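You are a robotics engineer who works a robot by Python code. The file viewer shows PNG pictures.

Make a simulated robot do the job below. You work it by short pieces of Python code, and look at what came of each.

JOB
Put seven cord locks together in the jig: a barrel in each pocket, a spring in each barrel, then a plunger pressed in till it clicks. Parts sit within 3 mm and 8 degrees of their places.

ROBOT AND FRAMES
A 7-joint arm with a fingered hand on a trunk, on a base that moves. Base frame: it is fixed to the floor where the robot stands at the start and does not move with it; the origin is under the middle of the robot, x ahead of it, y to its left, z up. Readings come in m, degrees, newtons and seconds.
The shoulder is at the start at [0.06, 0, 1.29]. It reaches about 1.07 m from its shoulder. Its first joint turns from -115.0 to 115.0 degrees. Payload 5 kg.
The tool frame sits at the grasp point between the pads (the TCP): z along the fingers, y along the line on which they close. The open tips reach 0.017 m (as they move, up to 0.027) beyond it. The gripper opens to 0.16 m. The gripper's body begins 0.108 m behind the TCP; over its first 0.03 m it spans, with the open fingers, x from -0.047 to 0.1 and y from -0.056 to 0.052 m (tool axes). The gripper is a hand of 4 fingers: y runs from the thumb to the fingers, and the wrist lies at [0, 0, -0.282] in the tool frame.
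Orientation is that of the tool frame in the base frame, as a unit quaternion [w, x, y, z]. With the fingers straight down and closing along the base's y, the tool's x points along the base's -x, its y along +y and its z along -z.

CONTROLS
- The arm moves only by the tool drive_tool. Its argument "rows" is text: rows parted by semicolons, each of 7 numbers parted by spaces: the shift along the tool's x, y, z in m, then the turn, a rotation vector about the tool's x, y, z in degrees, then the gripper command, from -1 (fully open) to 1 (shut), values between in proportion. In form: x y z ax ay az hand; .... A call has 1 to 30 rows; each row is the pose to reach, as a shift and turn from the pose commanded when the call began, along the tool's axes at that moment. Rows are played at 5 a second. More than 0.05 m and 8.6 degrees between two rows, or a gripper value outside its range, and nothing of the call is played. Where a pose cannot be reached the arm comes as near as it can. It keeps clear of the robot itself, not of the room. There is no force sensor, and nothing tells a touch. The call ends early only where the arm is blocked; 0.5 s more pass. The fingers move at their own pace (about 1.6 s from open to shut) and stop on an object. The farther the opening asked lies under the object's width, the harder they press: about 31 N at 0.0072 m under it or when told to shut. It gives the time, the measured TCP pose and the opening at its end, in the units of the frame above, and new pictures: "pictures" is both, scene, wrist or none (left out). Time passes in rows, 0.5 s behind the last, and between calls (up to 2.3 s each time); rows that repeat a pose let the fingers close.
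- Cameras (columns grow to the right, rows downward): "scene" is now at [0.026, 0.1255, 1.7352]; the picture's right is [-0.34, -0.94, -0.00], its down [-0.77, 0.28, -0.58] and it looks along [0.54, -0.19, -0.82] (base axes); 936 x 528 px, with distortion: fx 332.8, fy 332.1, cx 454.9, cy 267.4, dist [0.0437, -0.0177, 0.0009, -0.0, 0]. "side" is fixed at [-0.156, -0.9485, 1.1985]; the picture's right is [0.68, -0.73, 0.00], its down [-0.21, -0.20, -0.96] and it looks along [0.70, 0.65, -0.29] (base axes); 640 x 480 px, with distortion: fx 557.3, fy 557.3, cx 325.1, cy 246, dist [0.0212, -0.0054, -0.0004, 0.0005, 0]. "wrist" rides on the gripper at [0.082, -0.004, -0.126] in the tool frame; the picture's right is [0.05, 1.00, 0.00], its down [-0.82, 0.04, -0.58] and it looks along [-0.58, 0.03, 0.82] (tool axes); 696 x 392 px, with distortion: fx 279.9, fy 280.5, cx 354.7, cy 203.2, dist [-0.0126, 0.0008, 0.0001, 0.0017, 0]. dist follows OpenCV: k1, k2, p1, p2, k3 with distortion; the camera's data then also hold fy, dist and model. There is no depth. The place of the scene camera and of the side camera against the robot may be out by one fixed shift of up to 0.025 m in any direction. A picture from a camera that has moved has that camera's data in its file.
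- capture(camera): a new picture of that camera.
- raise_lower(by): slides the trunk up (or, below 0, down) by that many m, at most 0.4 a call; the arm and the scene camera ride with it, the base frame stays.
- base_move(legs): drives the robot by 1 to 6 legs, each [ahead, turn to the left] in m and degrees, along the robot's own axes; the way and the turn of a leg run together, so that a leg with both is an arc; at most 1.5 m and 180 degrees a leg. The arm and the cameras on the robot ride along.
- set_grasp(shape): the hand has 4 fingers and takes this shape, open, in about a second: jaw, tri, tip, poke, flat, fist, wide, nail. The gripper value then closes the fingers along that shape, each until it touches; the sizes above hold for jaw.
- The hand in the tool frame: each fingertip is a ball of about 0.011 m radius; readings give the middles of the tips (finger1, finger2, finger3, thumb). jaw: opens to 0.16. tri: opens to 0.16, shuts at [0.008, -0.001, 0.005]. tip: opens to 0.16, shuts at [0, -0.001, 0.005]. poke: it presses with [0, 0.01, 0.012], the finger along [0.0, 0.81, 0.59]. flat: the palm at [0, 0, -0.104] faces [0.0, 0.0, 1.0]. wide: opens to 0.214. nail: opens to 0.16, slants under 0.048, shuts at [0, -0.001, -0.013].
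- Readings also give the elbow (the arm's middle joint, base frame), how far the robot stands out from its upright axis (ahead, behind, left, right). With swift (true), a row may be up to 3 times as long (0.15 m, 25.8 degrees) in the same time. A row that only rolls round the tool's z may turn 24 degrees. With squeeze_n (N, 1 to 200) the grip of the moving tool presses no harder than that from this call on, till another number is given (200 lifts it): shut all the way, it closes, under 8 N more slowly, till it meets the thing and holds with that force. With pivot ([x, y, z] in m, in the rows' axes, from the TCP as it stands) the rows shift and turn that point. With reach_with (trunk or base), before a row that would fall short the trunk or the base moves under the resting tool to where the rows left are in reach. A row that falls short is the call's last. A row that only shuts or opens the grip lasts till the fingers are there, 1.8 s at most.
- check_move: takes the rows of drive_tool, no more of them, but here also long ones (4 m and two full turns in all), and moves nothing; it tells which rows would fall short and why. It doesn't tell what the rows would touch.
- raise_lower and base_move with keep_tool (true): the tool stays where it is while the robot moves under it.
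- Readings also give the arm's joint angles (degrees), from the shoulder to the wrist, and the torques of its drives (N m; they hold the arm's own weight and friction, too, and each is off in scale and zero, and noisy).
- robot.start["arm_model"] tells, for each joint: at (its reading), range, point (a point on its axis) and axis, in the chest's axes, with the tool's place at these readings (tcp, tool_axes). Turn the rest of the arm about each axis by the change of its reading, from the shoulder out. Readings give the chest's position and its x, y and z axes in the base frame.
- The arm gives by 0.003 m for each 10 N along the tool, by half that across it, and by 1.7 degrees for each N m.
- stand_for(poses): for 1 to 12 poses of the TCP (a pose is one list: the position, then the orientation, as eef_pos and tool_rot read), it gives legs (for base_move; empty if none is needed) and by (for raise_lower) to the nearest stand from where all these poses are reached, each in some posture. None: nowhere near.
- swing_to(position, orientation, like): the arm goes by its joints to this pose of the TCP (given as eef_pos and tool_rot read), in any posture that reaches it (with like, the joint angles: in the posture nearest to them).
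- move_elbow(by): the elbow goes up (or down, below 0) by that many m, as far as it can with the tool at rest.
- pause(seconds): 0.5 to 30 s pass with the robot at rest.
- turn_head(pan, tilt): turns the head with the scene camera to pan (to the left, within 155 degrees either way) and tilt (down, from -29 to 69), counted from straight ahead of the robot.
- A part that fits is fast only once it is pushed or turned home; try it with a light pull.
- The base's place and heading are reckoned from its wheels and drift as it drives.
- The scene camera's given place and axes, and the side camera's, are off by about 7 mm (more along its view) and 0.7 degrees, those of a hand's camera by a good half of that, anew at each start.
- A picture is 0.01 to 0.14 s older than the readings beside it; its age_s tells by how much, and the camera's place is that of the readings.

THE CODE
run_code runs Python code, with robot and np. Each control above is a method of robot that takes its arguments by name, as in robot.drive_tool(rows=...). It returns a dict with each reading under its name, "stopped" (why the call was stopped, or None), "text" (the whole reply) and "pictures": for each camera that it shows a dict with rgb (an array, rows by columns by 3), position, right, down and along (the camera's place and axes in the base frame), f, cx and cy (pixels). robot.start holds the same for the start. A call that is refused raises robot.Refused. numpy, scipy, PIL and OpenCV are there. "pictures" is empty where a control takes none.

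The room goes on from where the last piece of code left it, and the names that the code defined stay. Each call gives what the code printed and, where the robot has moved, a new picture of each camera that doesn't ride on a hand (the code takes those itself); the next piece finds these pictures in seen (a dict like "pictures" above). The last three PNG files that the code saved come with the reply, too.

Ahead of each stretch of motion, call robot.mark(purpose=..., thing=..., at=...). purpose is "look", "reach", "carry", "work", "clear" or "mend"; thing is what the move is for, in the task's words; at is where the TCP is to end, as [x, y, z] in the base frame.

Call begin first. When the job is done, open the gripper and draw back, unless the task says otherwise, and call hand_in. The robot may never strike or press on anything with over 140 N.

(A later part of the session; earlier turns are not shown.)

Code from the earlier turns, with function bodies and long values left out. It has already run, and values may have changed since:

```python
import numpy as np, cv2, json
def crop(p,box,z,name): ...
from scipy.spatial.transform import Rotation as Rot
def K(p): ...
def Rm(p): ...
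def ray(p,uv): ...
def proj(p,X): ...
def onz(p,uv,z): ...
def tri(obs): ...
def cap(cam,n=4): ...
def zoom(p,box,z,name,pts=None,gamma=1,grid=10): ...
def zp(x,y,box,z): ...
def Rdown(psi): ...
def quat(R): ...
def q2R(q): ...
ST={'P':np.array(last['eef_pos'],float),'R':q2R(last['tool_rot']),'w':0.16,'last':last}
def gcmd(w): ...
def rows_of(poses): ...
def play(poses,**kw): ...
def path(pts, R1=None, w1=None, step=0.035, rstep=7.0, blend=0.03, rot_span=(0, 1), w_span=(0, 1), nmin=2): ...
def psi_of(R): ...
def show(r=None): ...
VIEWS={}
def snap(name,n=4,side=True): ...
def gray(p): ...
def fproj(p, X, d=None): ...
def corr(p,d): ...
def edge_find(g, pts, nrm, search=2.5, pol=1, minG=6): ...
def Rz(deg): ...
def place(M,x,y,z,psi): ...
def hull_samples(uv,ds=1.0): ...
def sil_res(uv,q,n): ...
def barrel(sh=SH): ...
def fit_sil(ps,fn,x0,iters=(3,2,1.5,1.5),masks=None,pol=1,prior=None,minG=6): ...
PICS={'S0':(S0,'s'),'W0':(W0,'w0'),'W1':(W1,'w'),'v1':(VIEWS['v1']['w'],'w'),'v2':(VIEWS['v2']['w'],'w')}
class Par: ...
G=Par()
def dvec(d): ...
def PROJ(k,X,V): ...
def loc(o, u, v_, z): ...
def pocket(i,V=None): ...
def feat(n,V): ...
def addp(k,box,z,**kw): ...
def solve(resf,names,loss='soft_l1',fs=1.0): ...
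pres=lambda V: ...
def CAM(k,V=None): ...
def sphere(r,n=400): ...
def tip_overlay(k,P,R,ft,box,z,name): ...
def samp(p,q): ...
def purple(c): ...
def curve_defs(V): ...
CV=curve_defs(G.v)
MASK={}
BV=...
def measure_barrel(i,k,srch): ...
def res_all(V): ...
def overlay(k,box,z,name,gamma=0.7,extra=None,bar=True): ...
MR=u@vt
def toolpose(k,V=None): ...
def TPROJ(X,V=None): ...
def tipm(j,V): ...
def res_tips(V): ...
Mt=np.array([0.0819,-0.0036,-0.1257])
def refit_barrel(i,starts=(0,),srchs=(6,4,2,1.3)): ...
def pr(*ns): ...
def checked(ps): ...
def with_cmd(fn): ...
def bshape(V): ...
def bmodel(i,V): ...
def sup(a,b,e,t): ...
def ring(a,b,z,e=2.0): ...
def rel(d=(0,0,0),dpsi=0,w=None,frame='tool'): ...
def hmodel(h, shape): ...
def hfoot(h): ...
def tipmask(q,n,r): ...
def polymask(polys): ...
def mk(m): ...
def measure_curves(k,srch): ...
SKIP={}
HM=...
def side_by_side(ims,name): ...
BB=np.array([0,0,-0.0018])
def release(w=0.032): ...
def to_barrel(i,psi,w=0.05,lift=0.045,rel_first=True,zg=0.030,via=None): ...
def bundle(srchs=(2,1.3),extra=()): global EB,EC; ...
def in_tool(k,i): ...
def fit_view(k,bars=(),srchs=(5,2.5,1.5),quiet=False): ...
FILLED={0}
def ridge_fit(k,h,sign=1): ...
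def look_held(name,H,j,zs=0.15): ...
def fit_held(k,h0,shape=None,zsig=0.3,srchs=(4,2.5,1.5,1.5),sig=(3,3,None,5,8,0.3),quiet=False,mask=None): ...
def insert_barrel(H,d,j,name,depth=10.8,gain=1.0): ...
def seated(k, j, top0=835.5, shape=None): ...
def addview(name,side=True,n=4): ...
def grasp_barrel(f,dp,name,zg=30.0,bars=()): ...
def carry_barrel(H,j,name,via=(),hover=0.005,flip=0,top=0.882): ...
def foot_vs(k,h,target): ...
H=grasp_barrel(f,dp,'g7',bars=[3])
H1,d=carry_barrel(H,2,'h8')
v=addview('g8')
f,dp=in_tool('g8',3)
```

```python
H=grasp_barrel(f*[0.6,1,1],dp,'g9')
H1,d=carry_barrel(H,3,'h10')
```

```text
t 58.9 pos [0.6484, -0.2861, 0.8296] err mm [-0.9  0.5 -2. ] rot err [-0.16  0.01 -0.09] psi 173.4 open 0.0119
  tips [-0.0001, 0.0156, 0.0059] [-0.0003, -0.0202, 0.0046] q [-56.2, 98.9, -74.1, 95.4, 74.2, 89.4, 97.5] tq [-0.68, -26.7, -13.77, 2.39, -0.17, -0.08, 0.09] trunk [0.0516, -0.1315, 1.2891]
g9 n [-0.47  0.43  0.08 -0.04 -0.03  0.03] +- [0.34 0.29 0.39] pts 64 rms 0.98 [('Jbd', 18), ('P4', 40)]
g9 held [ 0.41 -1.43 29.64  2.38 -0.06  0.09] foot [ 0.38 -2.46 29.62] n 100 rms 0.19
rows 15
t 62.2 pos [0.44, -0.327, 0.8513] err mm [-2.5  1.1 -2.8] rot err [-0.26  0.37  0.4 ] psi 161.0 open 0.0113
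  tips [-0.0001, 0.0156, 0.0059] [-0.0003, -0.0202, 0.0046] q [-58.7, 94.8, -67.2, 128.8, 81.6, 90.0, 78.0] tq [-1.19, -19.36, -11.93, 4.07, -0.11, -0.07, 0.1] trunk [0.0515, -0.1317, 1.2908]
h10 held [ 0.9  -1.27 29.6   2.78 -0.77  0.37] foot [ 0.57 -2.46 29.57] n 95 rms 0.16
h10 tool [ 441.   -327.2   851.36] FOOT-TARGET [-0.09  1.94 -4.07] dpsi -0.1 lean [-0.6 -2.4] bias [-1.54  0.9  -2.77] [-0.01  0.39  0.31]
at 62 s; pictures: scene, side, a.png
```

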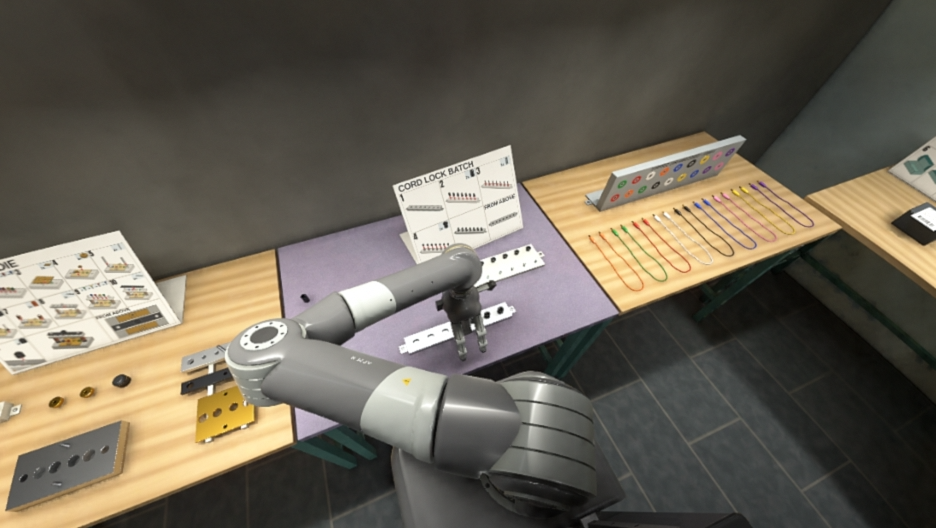

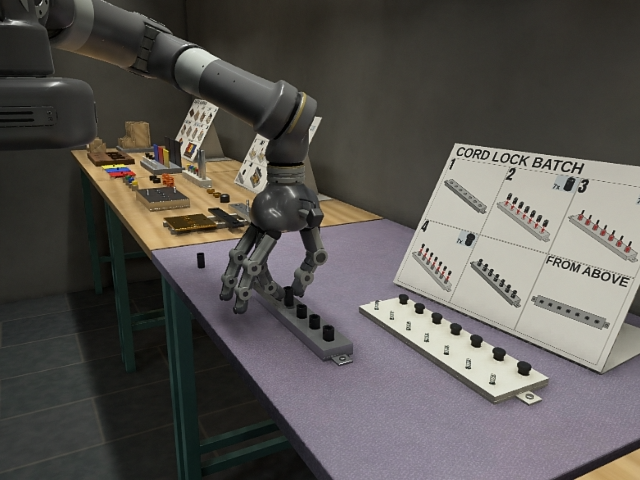

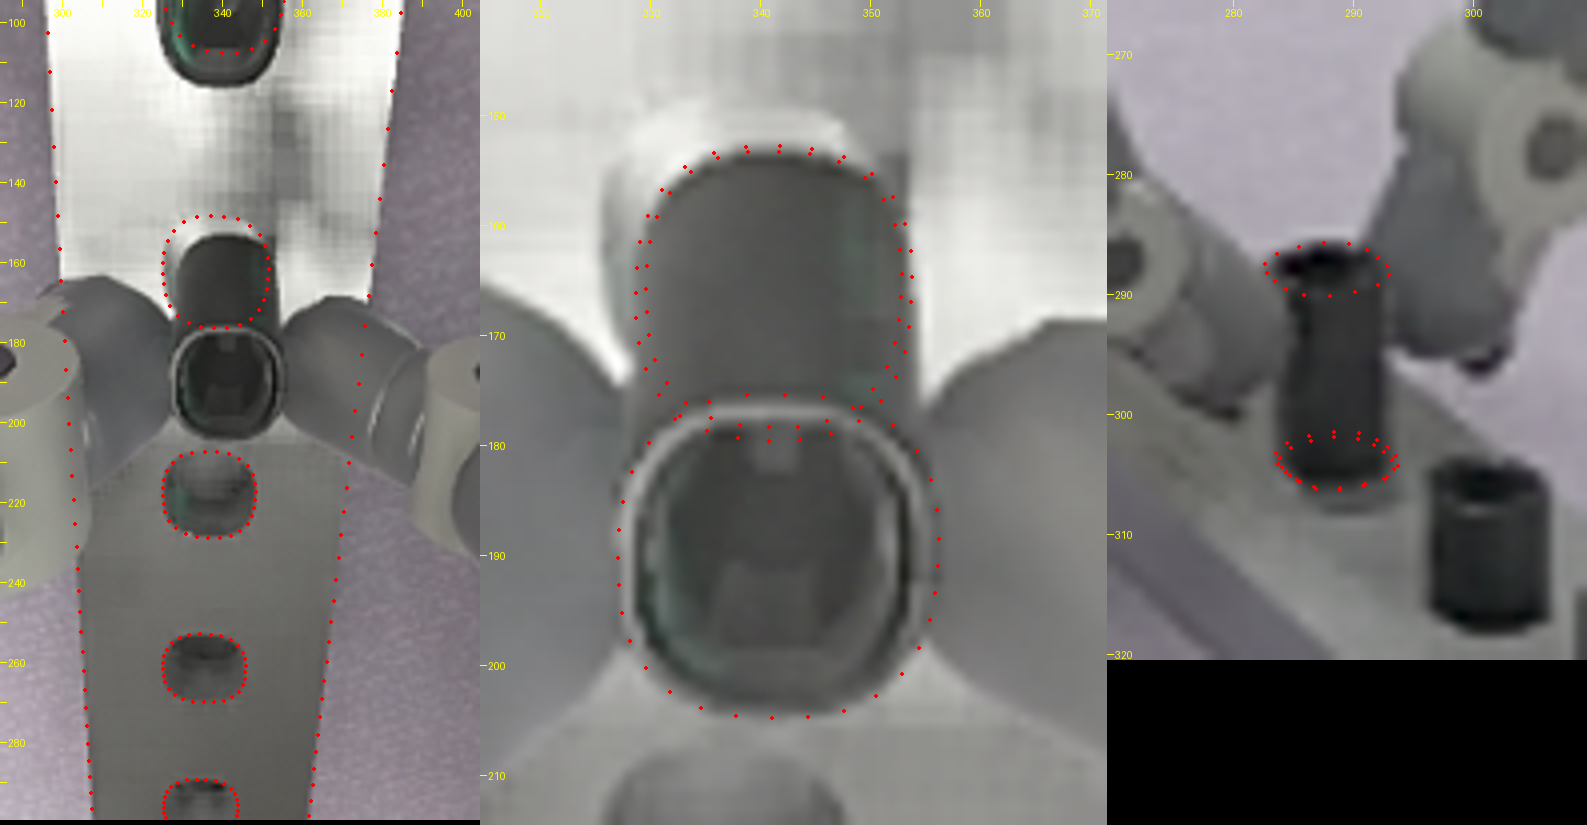

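```python
BSS=np.array([-0.35,0.6])
def steady(k,d,H,bss=None):
    P,R=toolpose(k); v=VIEWS[k]; bss=BSS if bss is None else bss
    F_now=P+R@hfoot(H); F_ss=v['cmdP']+np.r_[bss,0]/1e3+v['cmdR']@hfoot(H)
    e=v['cmdR'].T@(F_ss-F_now)*1e3; ds=d+[e[0],e[1],0]; print('steady-state estimate',ds.round(2)); return ds
def nudge(ds,dz,name,H,j):
    a=rel((-ds[0],-ds[1],dz)); play([a,a]); show(); return look_held(name,H,j)
ds=steady('h10',d,H1)
robot.mark(purpose='carry',thing='barrel',at=(pocket(3)+[0,0,0.0185]).tolist())
H2,d=nudge(ds,2.3,'h11',H1,3)
```

```text
steady-state estimate [-0.26  0.52 -4.07]
t 62.7 pos [0.441, -0.3273, 0.8472] err mm [-1.9  1.2 -4.6] rot err [-0.11  0.35  0.4 ] psi 161.0 open 0.0113
  tips [-0.0001, 0.0156, 0.0059] [-0.0003, -0.0202, 0.0046] q [-58.5, 95.1, -67.0, 128.5, 81.8, 89.9, 78.1] tq [-1.03, -19.78, -11.95, 3.92, -0.31, -0.12, 0.11] trunk [0.0517, -0.1317, 1.2908]
h11 held [ 0.92 -1.33 29.55  2.56 -0.81  0.26] foot [ 0.58 -2.42 29.53] n 94 rms 0.15
h11 tool [ 441.56 -327.34  849.19] FOOT-TARGET [-0.14  1.41 -1.94] dpsi 0.1 lean [-0.7 -2.2] bias [-1.39  1.18 -2.63] [0.   0.42 0.34]
at 63 s; pictures: scene, side, a.png
```

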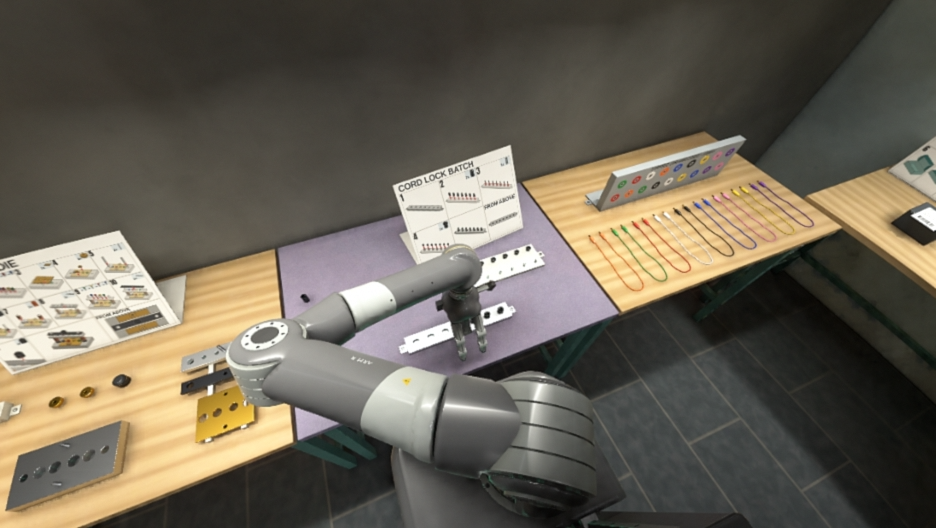

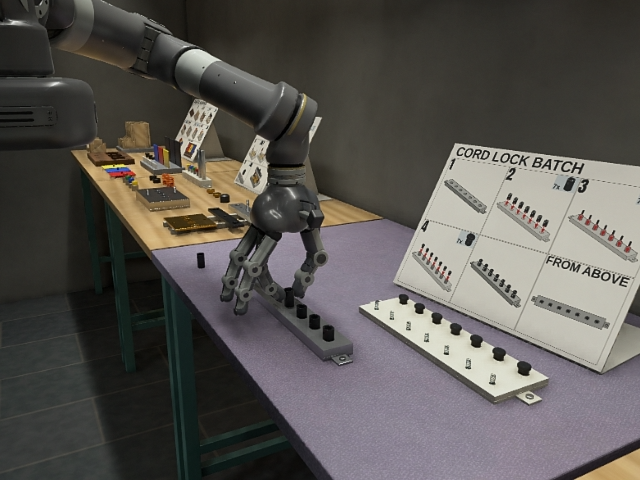

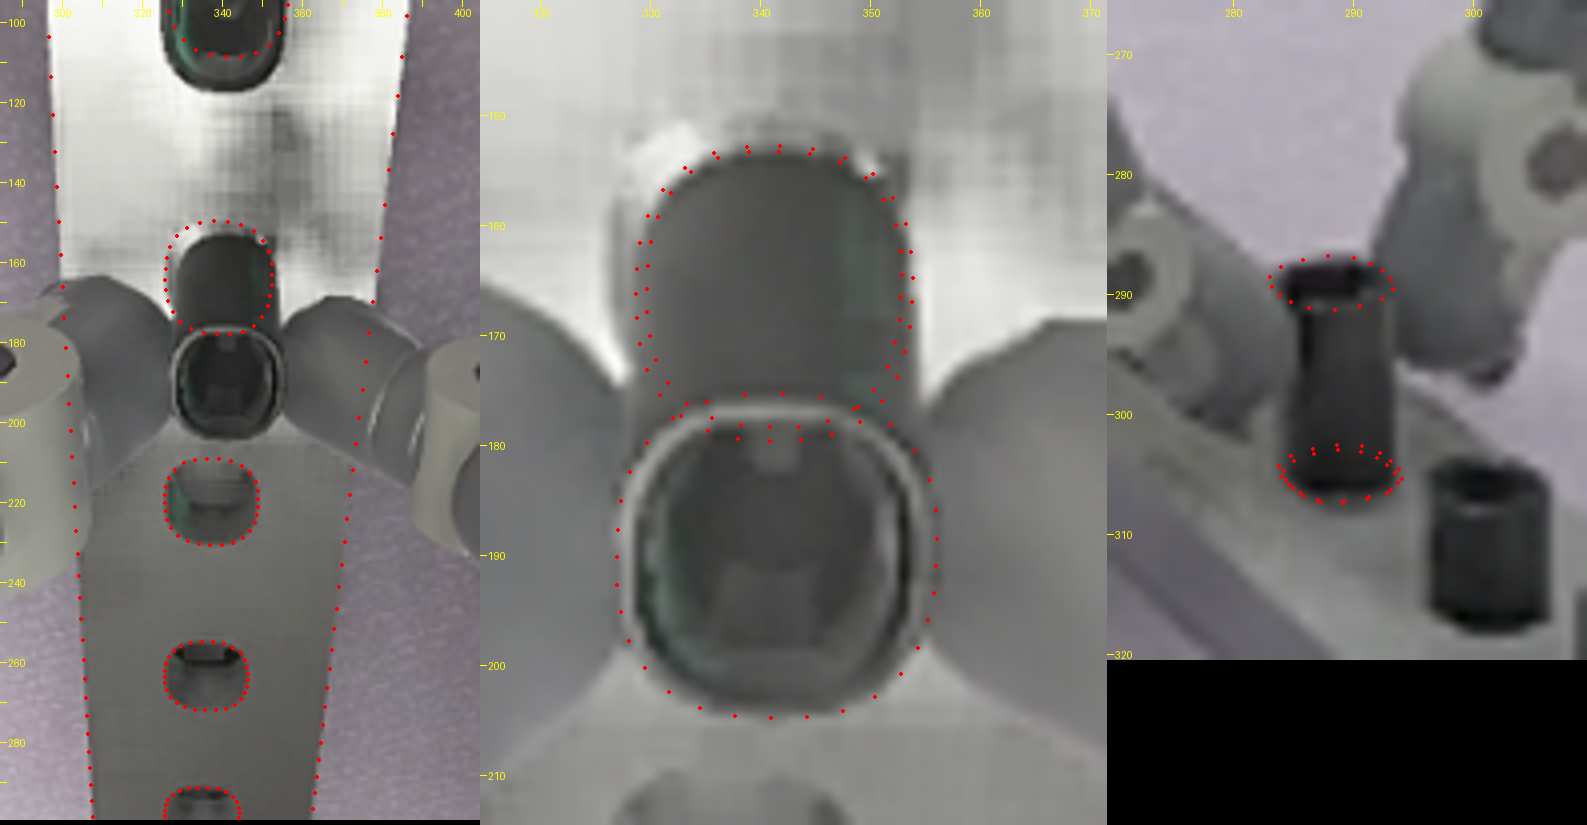

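```python
def insert_barrel(H,d,j,name,depth=11.2,dwell=False):
    robot.mark(purpose='carry',thing='barrel',at=(pocket(j)+[0,0,(H[2]-depth)/1e3]).tolist())
    a=rel((-d[0],-d[1],max(-d[2]-1.0,0)*0.6)); b=rel((-d[0],-d[1],-d[2]+depth))
    ps=with_cmd([lambda:[a]*(2 if np.hypot(*d[:2])>0.9 else 1),lambda:path([b[0]],step=0.0045)]); play(ps); show()
    v=addview(name); MASK[name]=mk(HM); SKIP[name]=tuple('P%d'%i for i in FILLED|{j}); fit_view(name,quiet=True)
    d=foot_vs(name,H,pocket(j))
    a2=zoom(v['w'],(315,140,372,215),11,None,gamma=0.5,pts=TPROJ(hmodel(H,bshape(G.v)))[192::3])
    c=PROJ('S0',pocket(j),G.v)[0]; P,R=toolpose(name)
    b=zoom(v['s'],(c[0]-20,c[1]-35,c[0]+20,c[1]+15),14,None,gamma=0.6,pts=PROJ('S0',P+hmodel(H,bshape(G.v))@R.T,G.v)[192::6])
    side_by_side([a2,b],'a.png'); FILLED.add(j)
insert_barrel(H2,d*[1,0.85,1],3,'h12')
# the three barrels on the left, from the pictures that show them
BV[5]=['S0','v1','g6s'];BV[6]=['v1','g6s'];BV[7]=['S0','v2','g1','g4']
for i in(5,6,7): refit_barrel(i,starts=(-40,0,40),srchs=(3,2,1.3))
side_by_side([overlay('v1',(345,325,415,370),10,None,gamma=.5),overlay('g4',(655,275,696,330),10,None,gamma=.5)],'b.png')
side_by_side([overlay('g6s',(190,245,250,275),14,None,gamma=.5),overlay('g6s',(305,215,330,245),14,None,gamma=.5),overlay('v2',(630,255,680,300),10,None,gamma=.5)],'c.png')
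```

```text
t 64.1 pos [0.4431, -0.3278, 0.836] err mm [-0.9  1.2 -2.7] rot err [-0.13  0.19  0.4 ] psi 161.0 open 0.0113
  tips [-0.0001, 0.0156, 0.0059] [-0.0003, -0.0202, 0.0046] q [-58.3, 96.2, -65.9, 127.5, 83.5, 89.3, 78.7] tq [-0.94, -18.04, -10.73, 3.93, -0.11, -0.24, 0.01] trunk [0.0513, -0.1315, 1.2909]
h12 tool [ 443.36 -328.01  837.28] FOOT-TARGET [-0.13 -0.58  9.96] dpsi 0.0 lean [-0.7 -2.3] bias [-0.67  1.03 -1.4 ] [0.01 0.28 0.32]
barrel 5 (np.float64(0.1592724878349869), array([492.7869, -10.5165, 147.9795]), array([0.2248, 0.3342, 4.6387]), [37, 44, 37])
barrel 6 (np.float64(0.07325198706619131), array([569.4572, -39.8099, 120.743 ]), array([0.2885, 0.3629, 3.4678]), [43, 36])
barrel 7 (np.float64(0.10231501564331578), array([837.9422, -25.6032, 313.0099]), array([ 1.4521,  1.4415, 44.5397]), [18, 0, 0, 0])
at 64 s; pictures: scene, side, a.png, b.png, c.png
```

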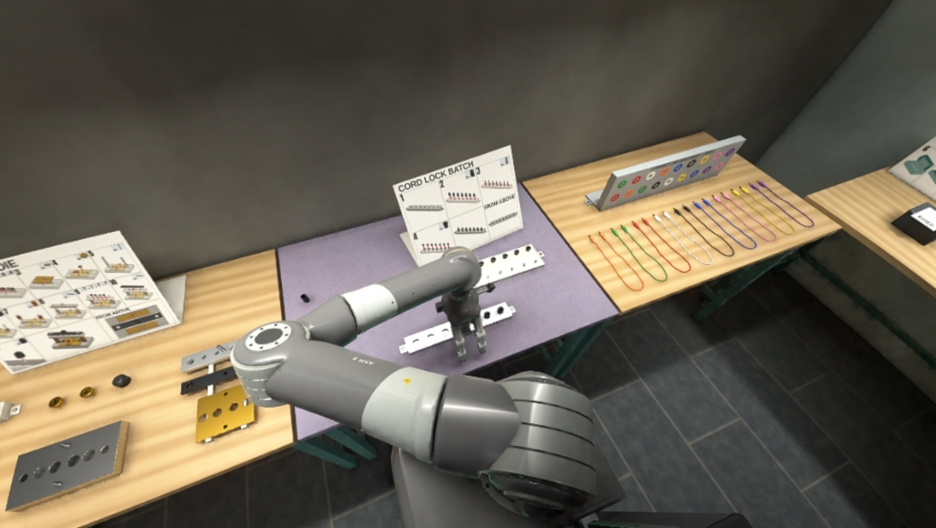

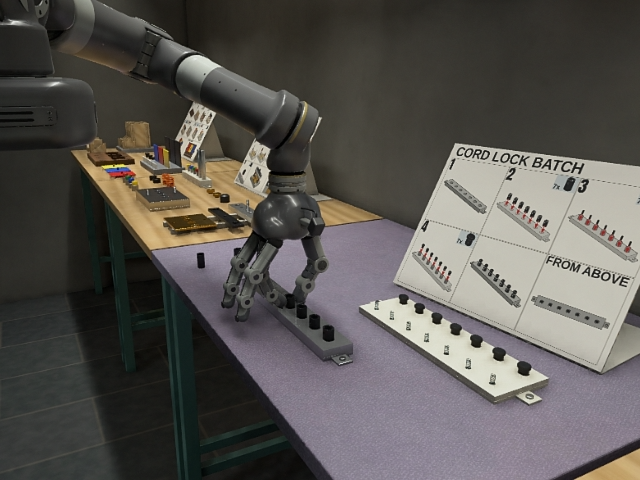

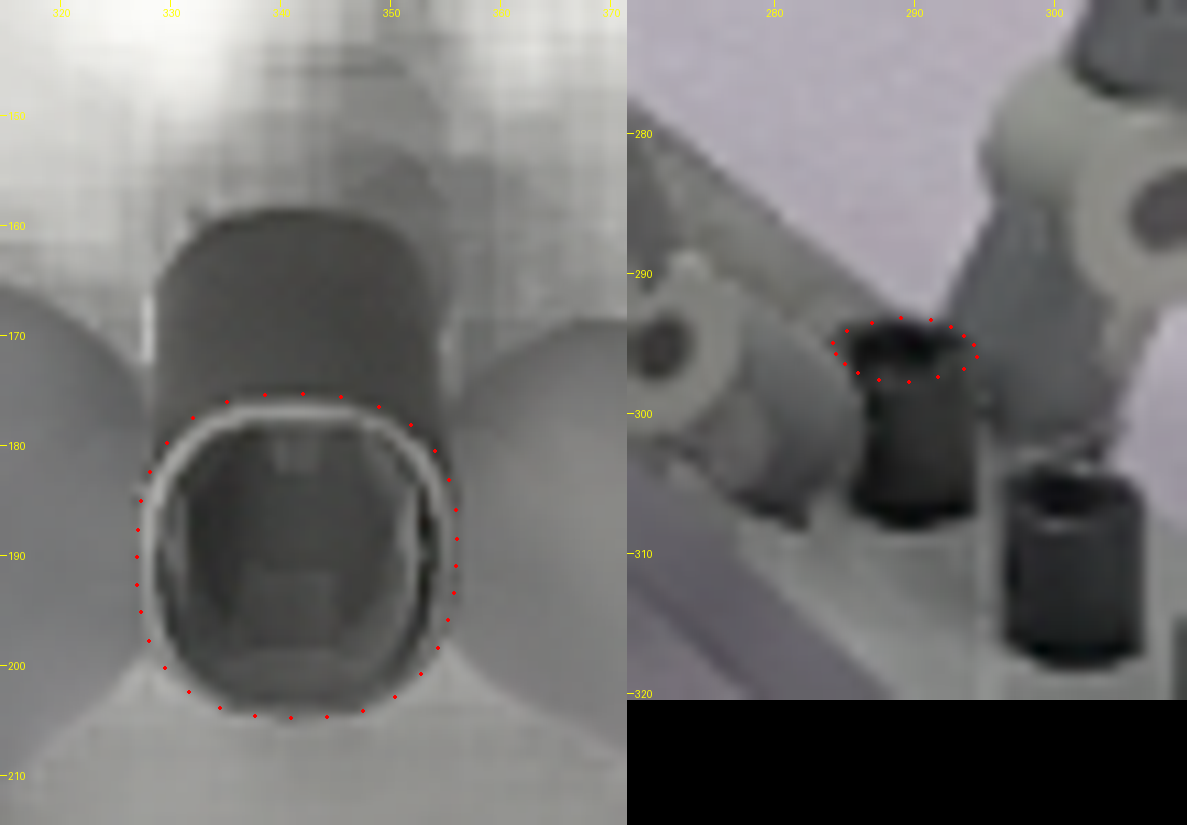

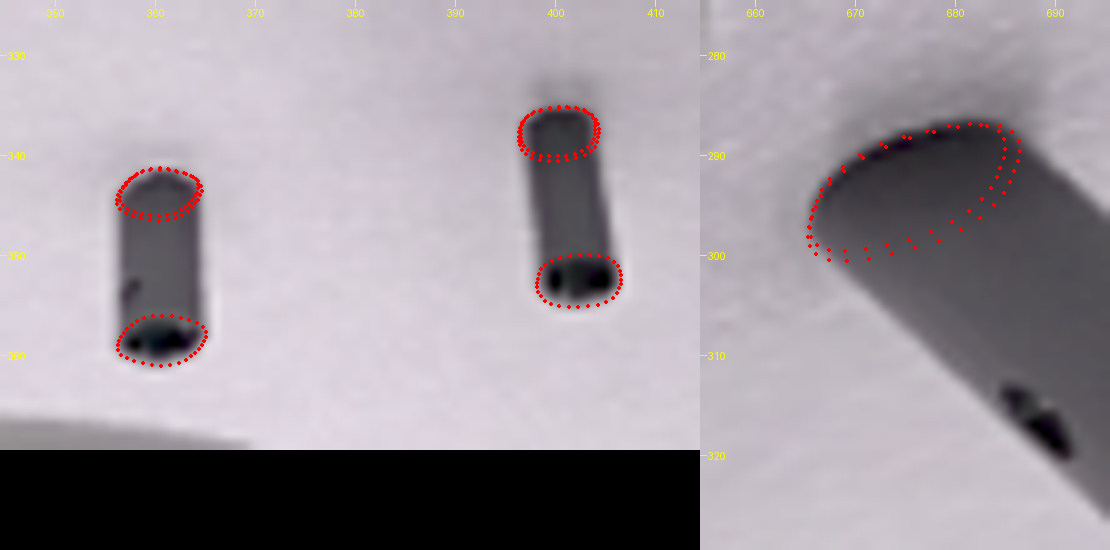

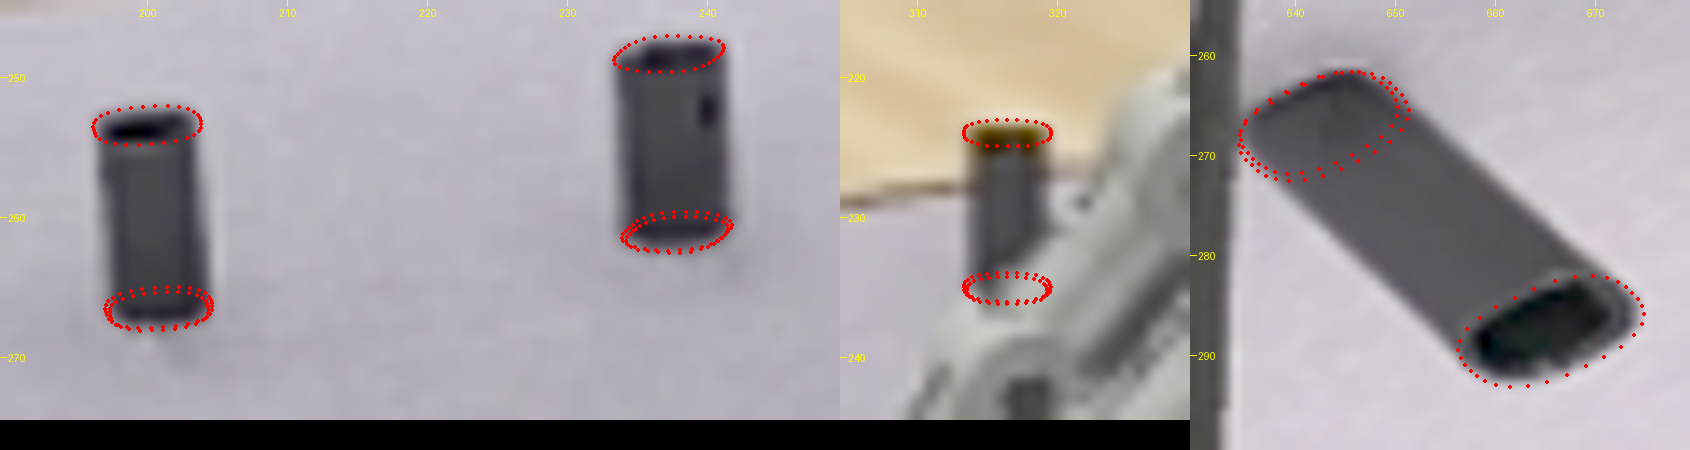

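```python
BV[6]=['v1','g6s','v2','g4']; refit_barrel(6,srchs=(2,1.3)); BV[7]=['S0']
to_barrel(5,149.0,w=0.05)
v=addview('g10'); SKIP['g10']=tuple(CV)
print([seated('g10s',j) for j in(0,1,2,3)])
overlay('g10',(270,130,410,230),7,'a.png',gamma=0.6)
zoom(v['w'],(0,0,696,392),2,'b.png',grid=20,gamma=0.8)
```

```text
barrel 6 (np.float64(0.07325198706619131), array([569.4572, -39.8099, 120.743 ]), array([0.2885, 0.3629, 3.4678]), [43, 36, 0, 0])
rows 17
t 69.5 pos [0.4914, -0.0092, 0.8275] err mm [-1.4  1.3 -4.1] rot err [-0.31  0.09  0.23] psi 149.2 open 0.0506
  tips [0.0001, 0.0353, 0.0065] [-0.0001, -0.0376, 0.0038] q [-103.4, 96.3, -66.6, 122.0, 82.3, 87.9, 141.5] tq [-1.11, -21.21, -12.49, 4.63, -0.06, -0.04, 0.06] trunk [0.0515, -0.1288, 1.2881]
[array([ -0.08,   0.15, 835.72]), array([ -0.06,   0.07, 835.65]), array([ -0.02,   0.03, 835.75]), array([ -0.14,   0.13, 835.91])]
at 70 s; pictures: scene, side, a.png, b.png
```

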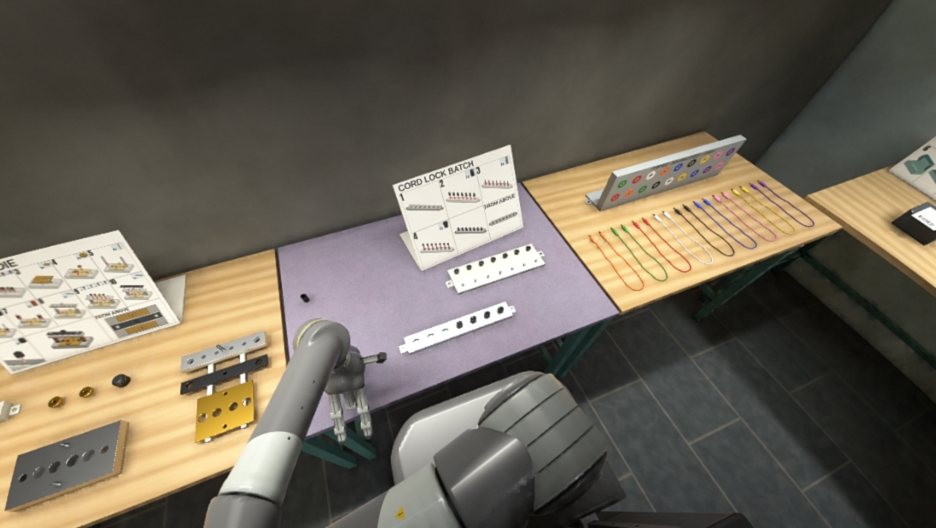

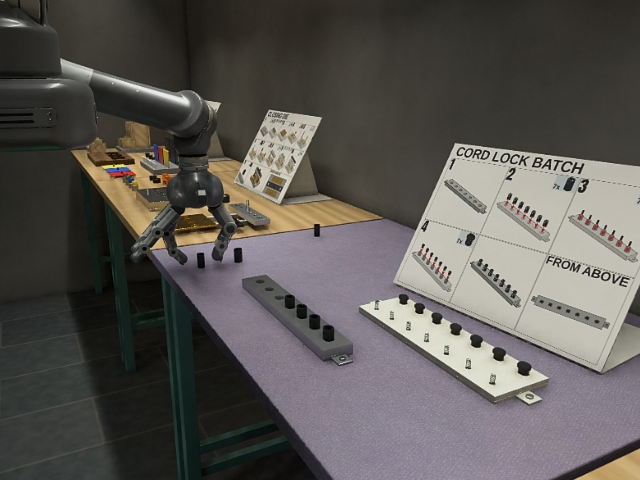

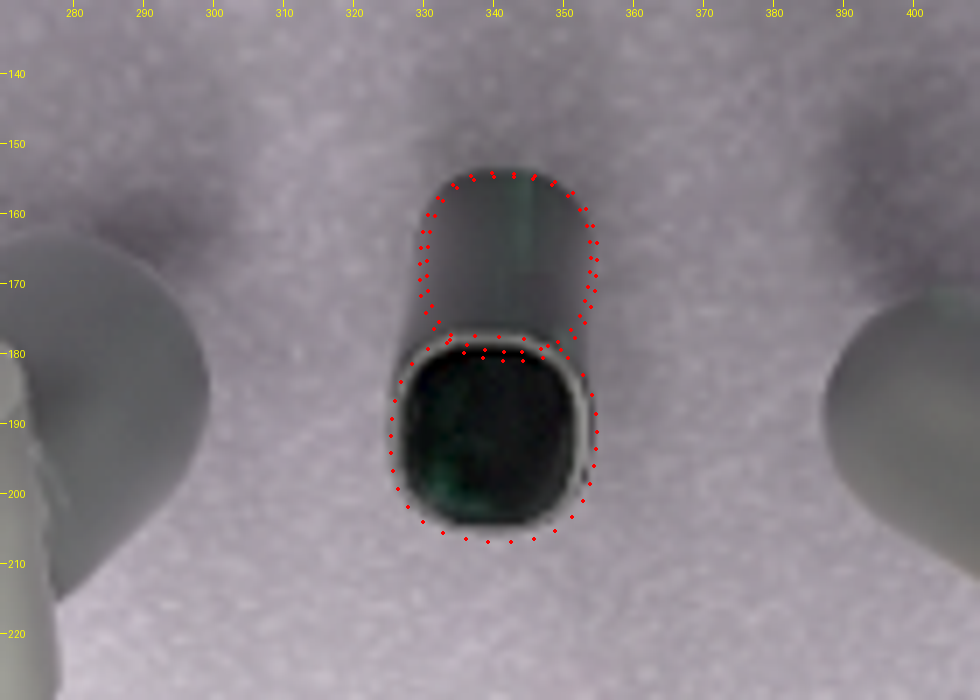

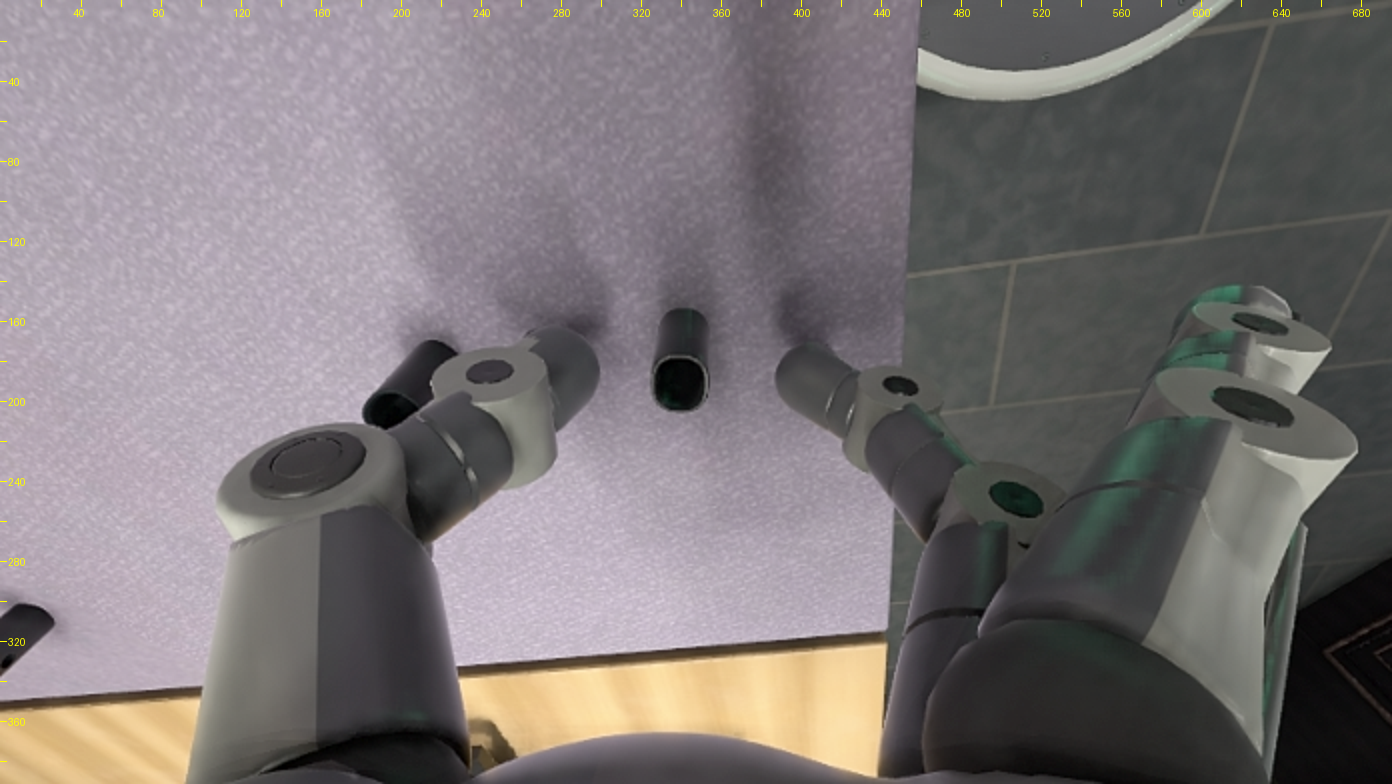

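```python
P,R=toolpose('g10'); print(P*1e3,psi_of(R))
Hs=fit_held('g10',[0,-1.8,P[2]*1e3-G.v['zt'][0],0,0,0],zsig=.3,sig=(3,3,None,.2,.2,.3),mask=lambda q,n:q[:,1]<178)
x=ridge_fit('g10',Hs,-1)
for k,h in(('g8',[1.03,-1.17,29.66,0,0,0]),('h10',H2)): ridge_fit(k,np.array(h,float),-1)
BV[6]=['v1','g6s','g10']; BV[7]=['S0','g10']; refit_barrel(6,srchs=(3,2,1.3)); refit_barrel(7,starts=(-40,0,40),srchs=(4,2,1.3))
side_by_side([overlay('g10',(170,160,240,220),10,None,gamma=.5),overlay('g10',(0,290,40,345),12,None,gamma=.5)],'a.png')
```

```text
[491.5327  -9.0842 827.7535] 149.20125456638726
g10 held [ 0.79 -2.17 28.17  0.1   0.05  0.06] foot [ 0.81 -2.21 28.17] n 82 rms 0.24
g10 rim [-0.64 -0.12 -1.38 -0.16  0.34] +- [0.05 0.08 1.54 0.05 0.1 ] 43
g8 rim [-0.77  0.16  0.29 -0.23  0.38] +- [0.05 0.08 1.71 0.05 0.08] 40
h10 rim [-0.96 -0.06 -1.99 -0.05  0.44] +- [0.04 0.04 1.02 0.05 0.03] 70
barrel 6 (np.float64(0.11588389510093952), array([569.527 , -39.3458, 109.7748]), array([0.0763, 0.0496, 1.6599]), [43, 37, 62])
barrel 7 (np.float64(0.13046144349876176), array([835.137 , -26.5699, 307.7613]), array([0.1934, 0.0738, 1.9865]), [19, 53])
at 70 s; pictures: a.png
```

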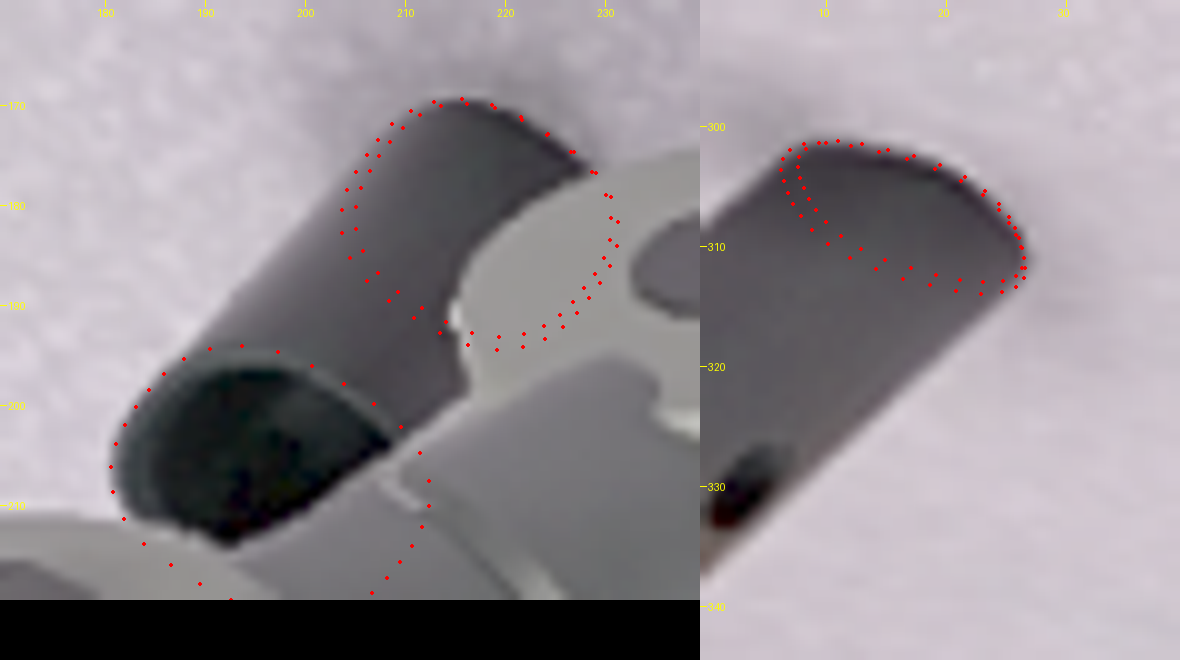

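```python
def grasp_barrel(f,dp,name,zg=30.0,bars=(),curves=True):
    robot.mark(purpose='reach',thing='barrel',at=(ST['P']+BB).tolist())
    dz=f[2]-zg; dz=0 if abs(dz)<0.5 else dz
    a=rel((f[0],f[1]+1.0,dz),dp,0.034)
    play([a,(a[0],a[1],0.028),(a[0],a[1],0.0)],squeeze_n=7); show()
    v=addview(name); MASK[name]=mk(HM); SKIP[name]=tuple('P%d'%i for i in FILLED) if curves else tuple(CV)
    if bars or measure_curves(name,3): fit_view(name,bars)
    P,R=toolpose(name)
    H=fit_held(name,[0,-1,P[2]*1e3-G.v['zt'][0],0,0,0],zsig=.4,sig=(3,3,None,3,0.7,0.3))
    zoom(v['w'],(315,140,372,215),9,'b.png',gamma=0.5,pts=TPROJ(hmodel(H,bshape(G.v)))[::3])
    assert 0.009<ST['last']['opening']<0.017 and abs(H[0])<3 and abs(H[3])<6
    return H
H=grasp_barrel(np.array([0.6,-2.2,28.1]),0.5,'g11',bars=[6],curves=False)
H1,d=carry_barrel(H,4,'h13')
```

```text
t 72.0 pos [0.4915, -0.0104, 0.8303] err mm [-2.   1.2 -3.2] rot err [-0.16  0.04  0.25] psi 149.7 open 0.0132
  tips [0.0, 0.0151, 0.0066] [0.0006, -0.0202, 0.0045] q [-103.5, 96.9, -67.0, 122.1, 82.3, 88.8, 140.7] tq [-1.04, -20.6, -12.71, 3.84, -0.09, 0.03, 0.03] trunk [0.0525, -0.131, 1.29]
g11 n [ 0.73  0.9  -0.56  0.08 -0.07 -0.09] +- [0.25 0.24 0.27] pts 100 rms 0.88 []
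g11 held [-1.07 -1.16 31.3   0.79 -0.32  0.  ] foot [-1.22 -1.53 31.3 ] n 97 rms 0.24
rows 18
t 76.1 pos [0.4569, -0.2862, 0.8535] err mm [-0.9  1.3 -2.3] rot err [-0.2   0.28  0.08] psi 160.7 open 0.0132
  tips [0.0, 0.0151, 0.0066] [0.0006, -0.0202, 0.0045] q [-65.5, 94.1, -67.3, 129.4, 81.5, 89.6, 84.8] tq [-0.7, -18.82, -11.76, 3.65, -0.14, -0.13, 0.05] trunk [0.0528, -0.1314, 1.2886]
h13 held [-1.69 -1.01 31.27  1.63  1.08  0.33] foot [-1.19 -1.75 31.25] n 90 rms 0.20
h13 tool [ 457.42 -285.79  853.45] FOOT-TARGET [-1.28  0.8  -4.48] dpsi -0.2 lean [ 1.4 -1.4] bias [-0.37  1.72 -2.35] [-0.27  0.31  0.07]
at 76 s; pictures: scene, side, b.png, a.png
```

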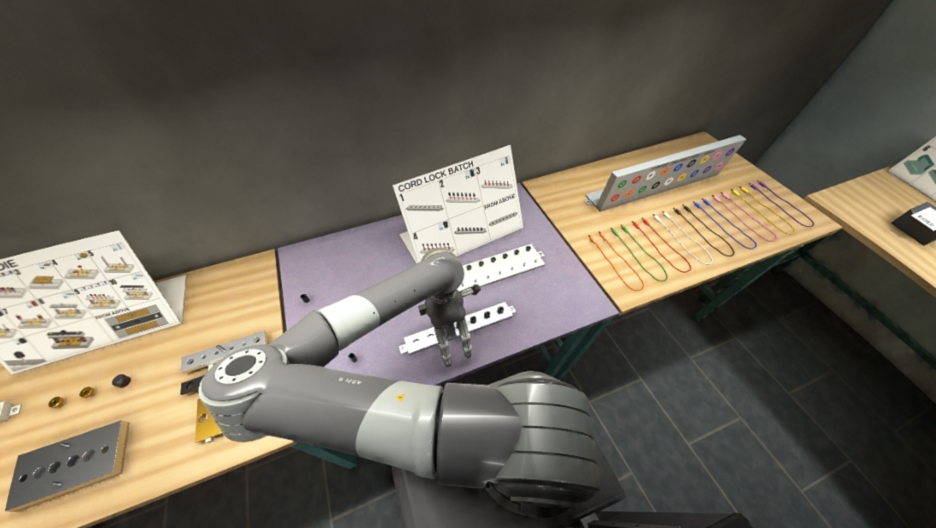

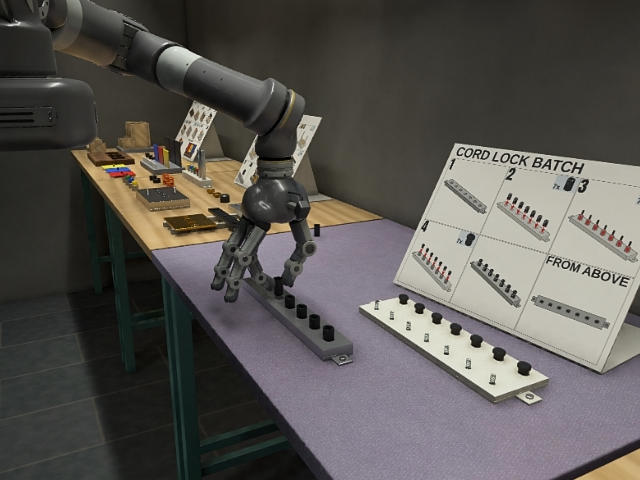

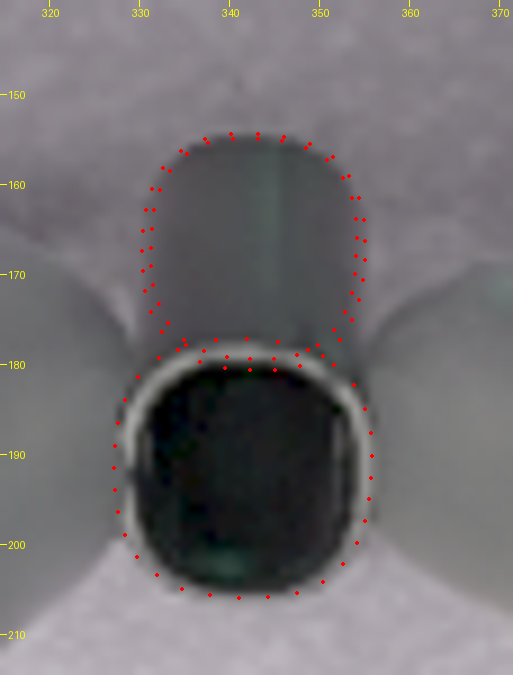

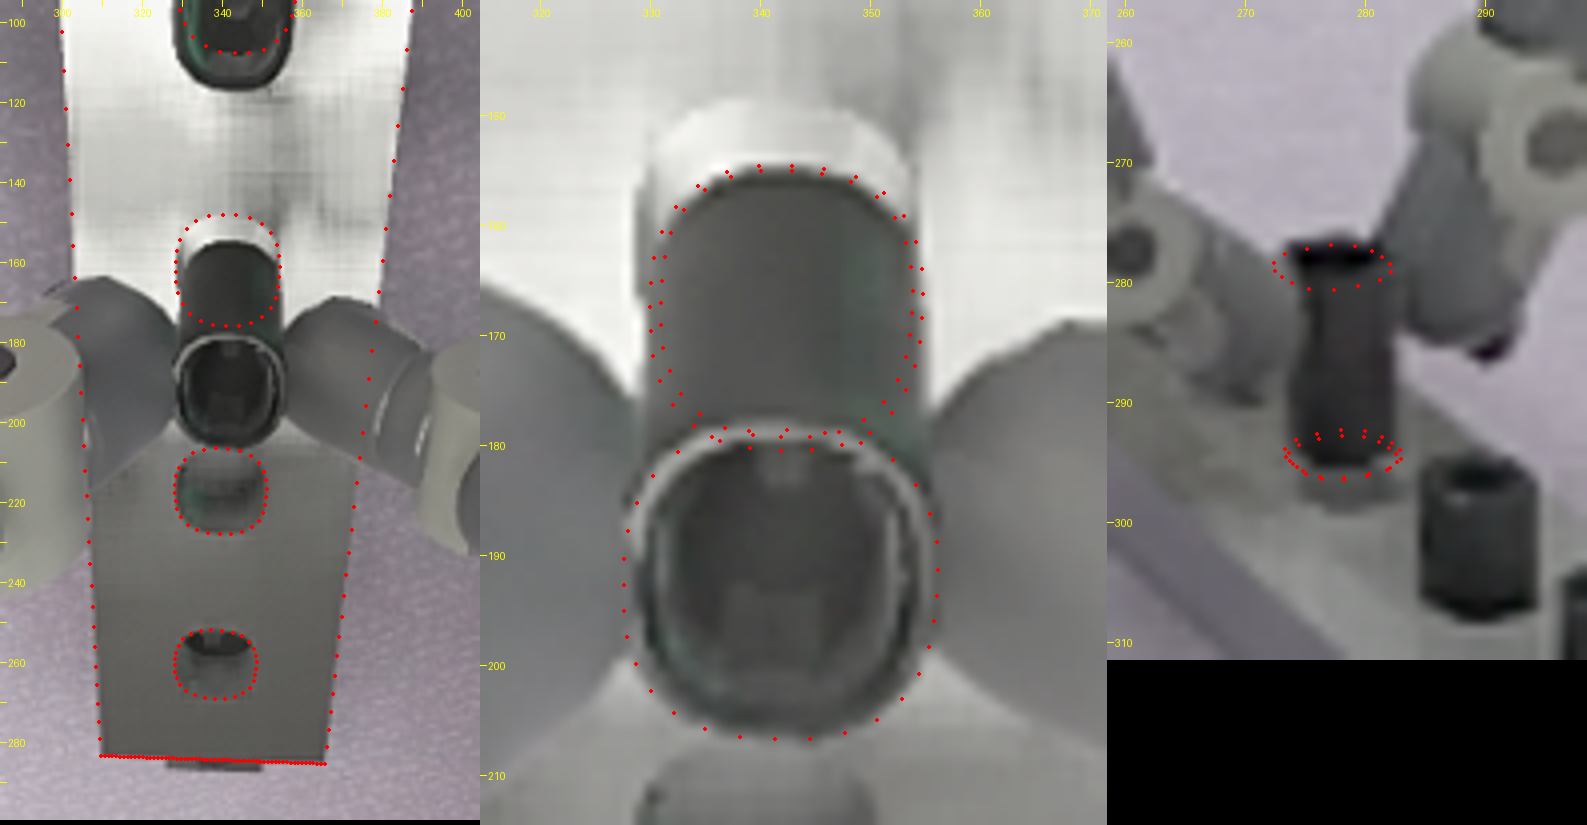

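```python
insert_barrel(H1,np.array([-0.9,0.45,-4.9]),4,'h14')
```

```text
t 77.6 pos [0.4575, -0.2868, 0.8383] err mm [-0.4  1.7 -1.4] rot err [-0.2   0.28  0.08] psi 160.7 open 0.0132
  tips [0.0, 0.0151, 0.0066] [0.0006, -0.0202, 0.0045] q [-65.1, 95.6, -65.7, 128.2, 83.6, 88.9, 85.1] tq [-1.03, -19.36, -12.11, 4.6, -0.07, -0.19, 0.06] trunk [0.0527, -0.1316, 1.2886]
h14 tool [ 458.24 -287.09  838.57] FOOT-TARGET [-0.38 -0.45 10.4 ] dpsi -0.2 lean [ 1.3 -1.5] bias [ 0.32  1.42 -1.13] [-0.21  0.2   0.07]
at 78 s; pictures: scene, side, a.png
```

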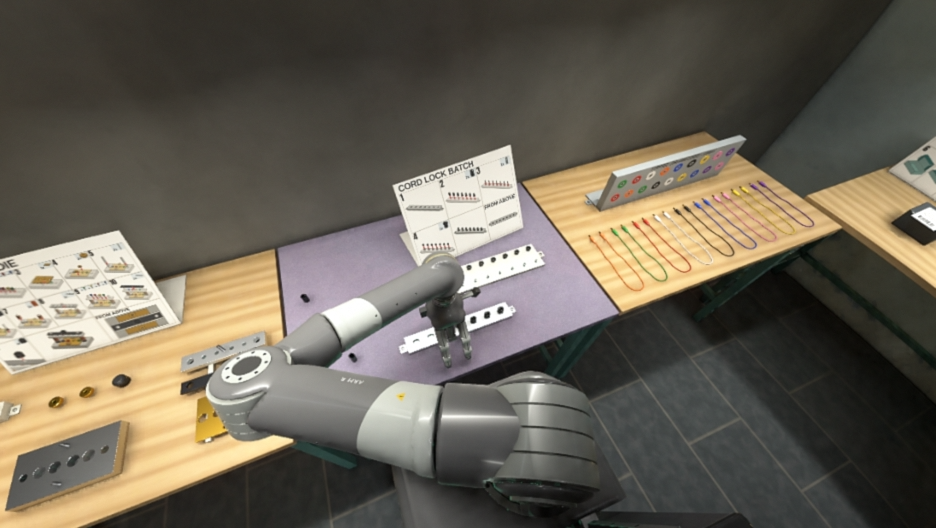

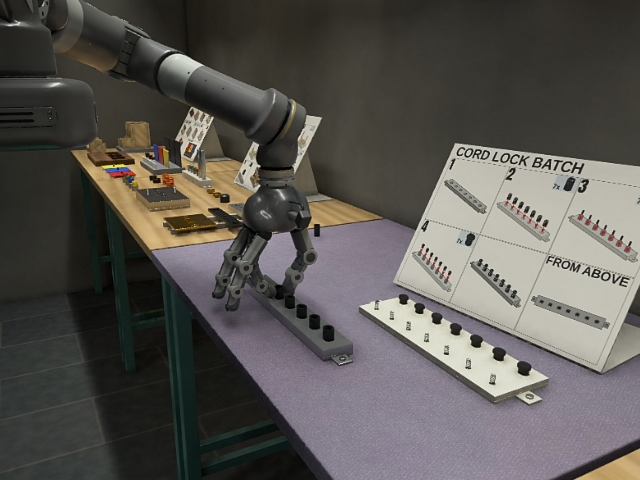

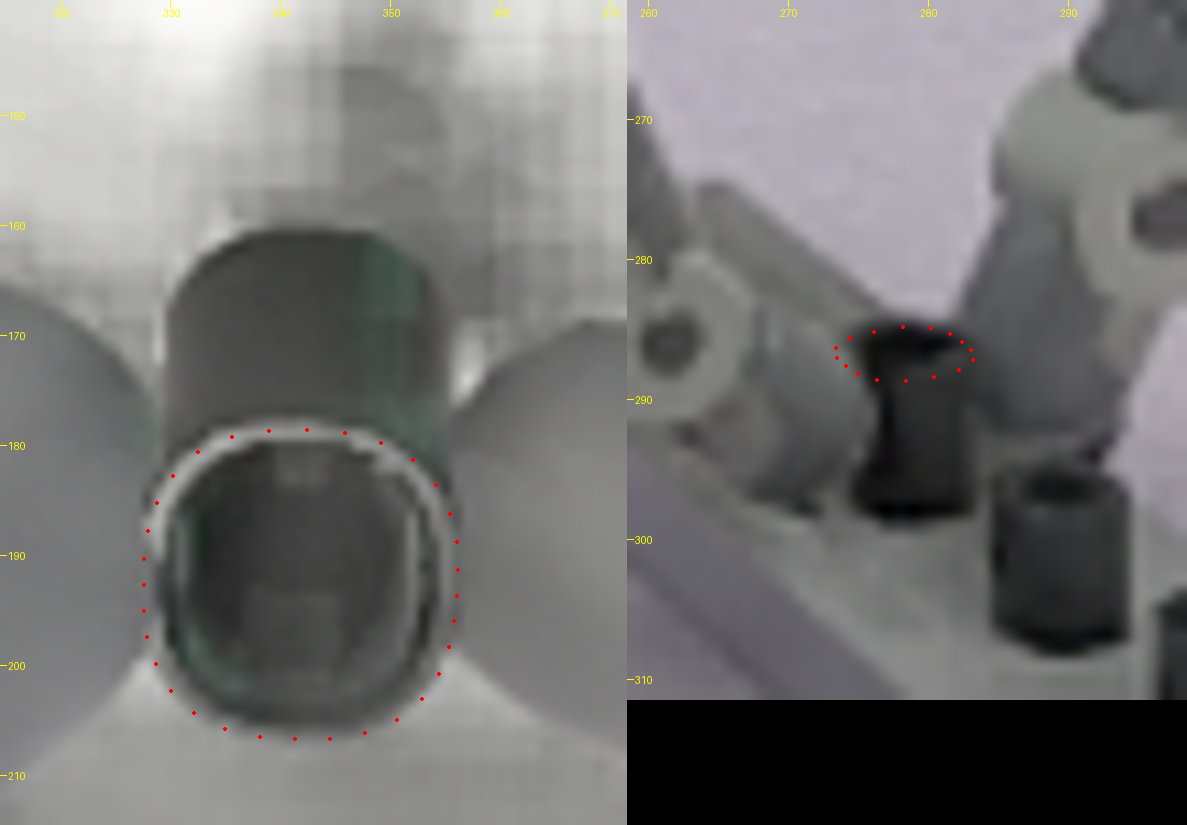

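```python
to_barrel(6,290.0,w=0.05)
v=addview('g12'); SKIP['g12']=tuple('P%d'%i for i in FILLED)
print([seated('g12s',j) for j in(3,4)])
overlay('g12',(270,130,410,230),7,'a.png',gamma=0.6)
overlay('g12',(0,0,696,392),2,'b.png',gamma=0.8,bar=False)
```

```text
rows 31
t 86.4 pos [0.5687, -0.0383, 0.8282] err mm [-0.8  1.  -3.4] rot err [-0.25  0.07  0.39] psi 290.4 open 0.0481
  tips [0.0, 0.0349, 0.0068] [-0.0003, -0.0373, 0.0044] q [-86.6, 86.4, -62.1, 110.9, 76.2, 73.6, 3.2] tq [-1.02, -25.17, -12.45, 1.26, -0.06, -0.17, 0.05] trunk [0.0512, -0.1311, 1.2896]
[array([ -0.12,   0.12, 835.88]), array([ -0.16,   0.14, 835.6 ])]
at 86 s; pictures: scene, side, a.png, b.png
```

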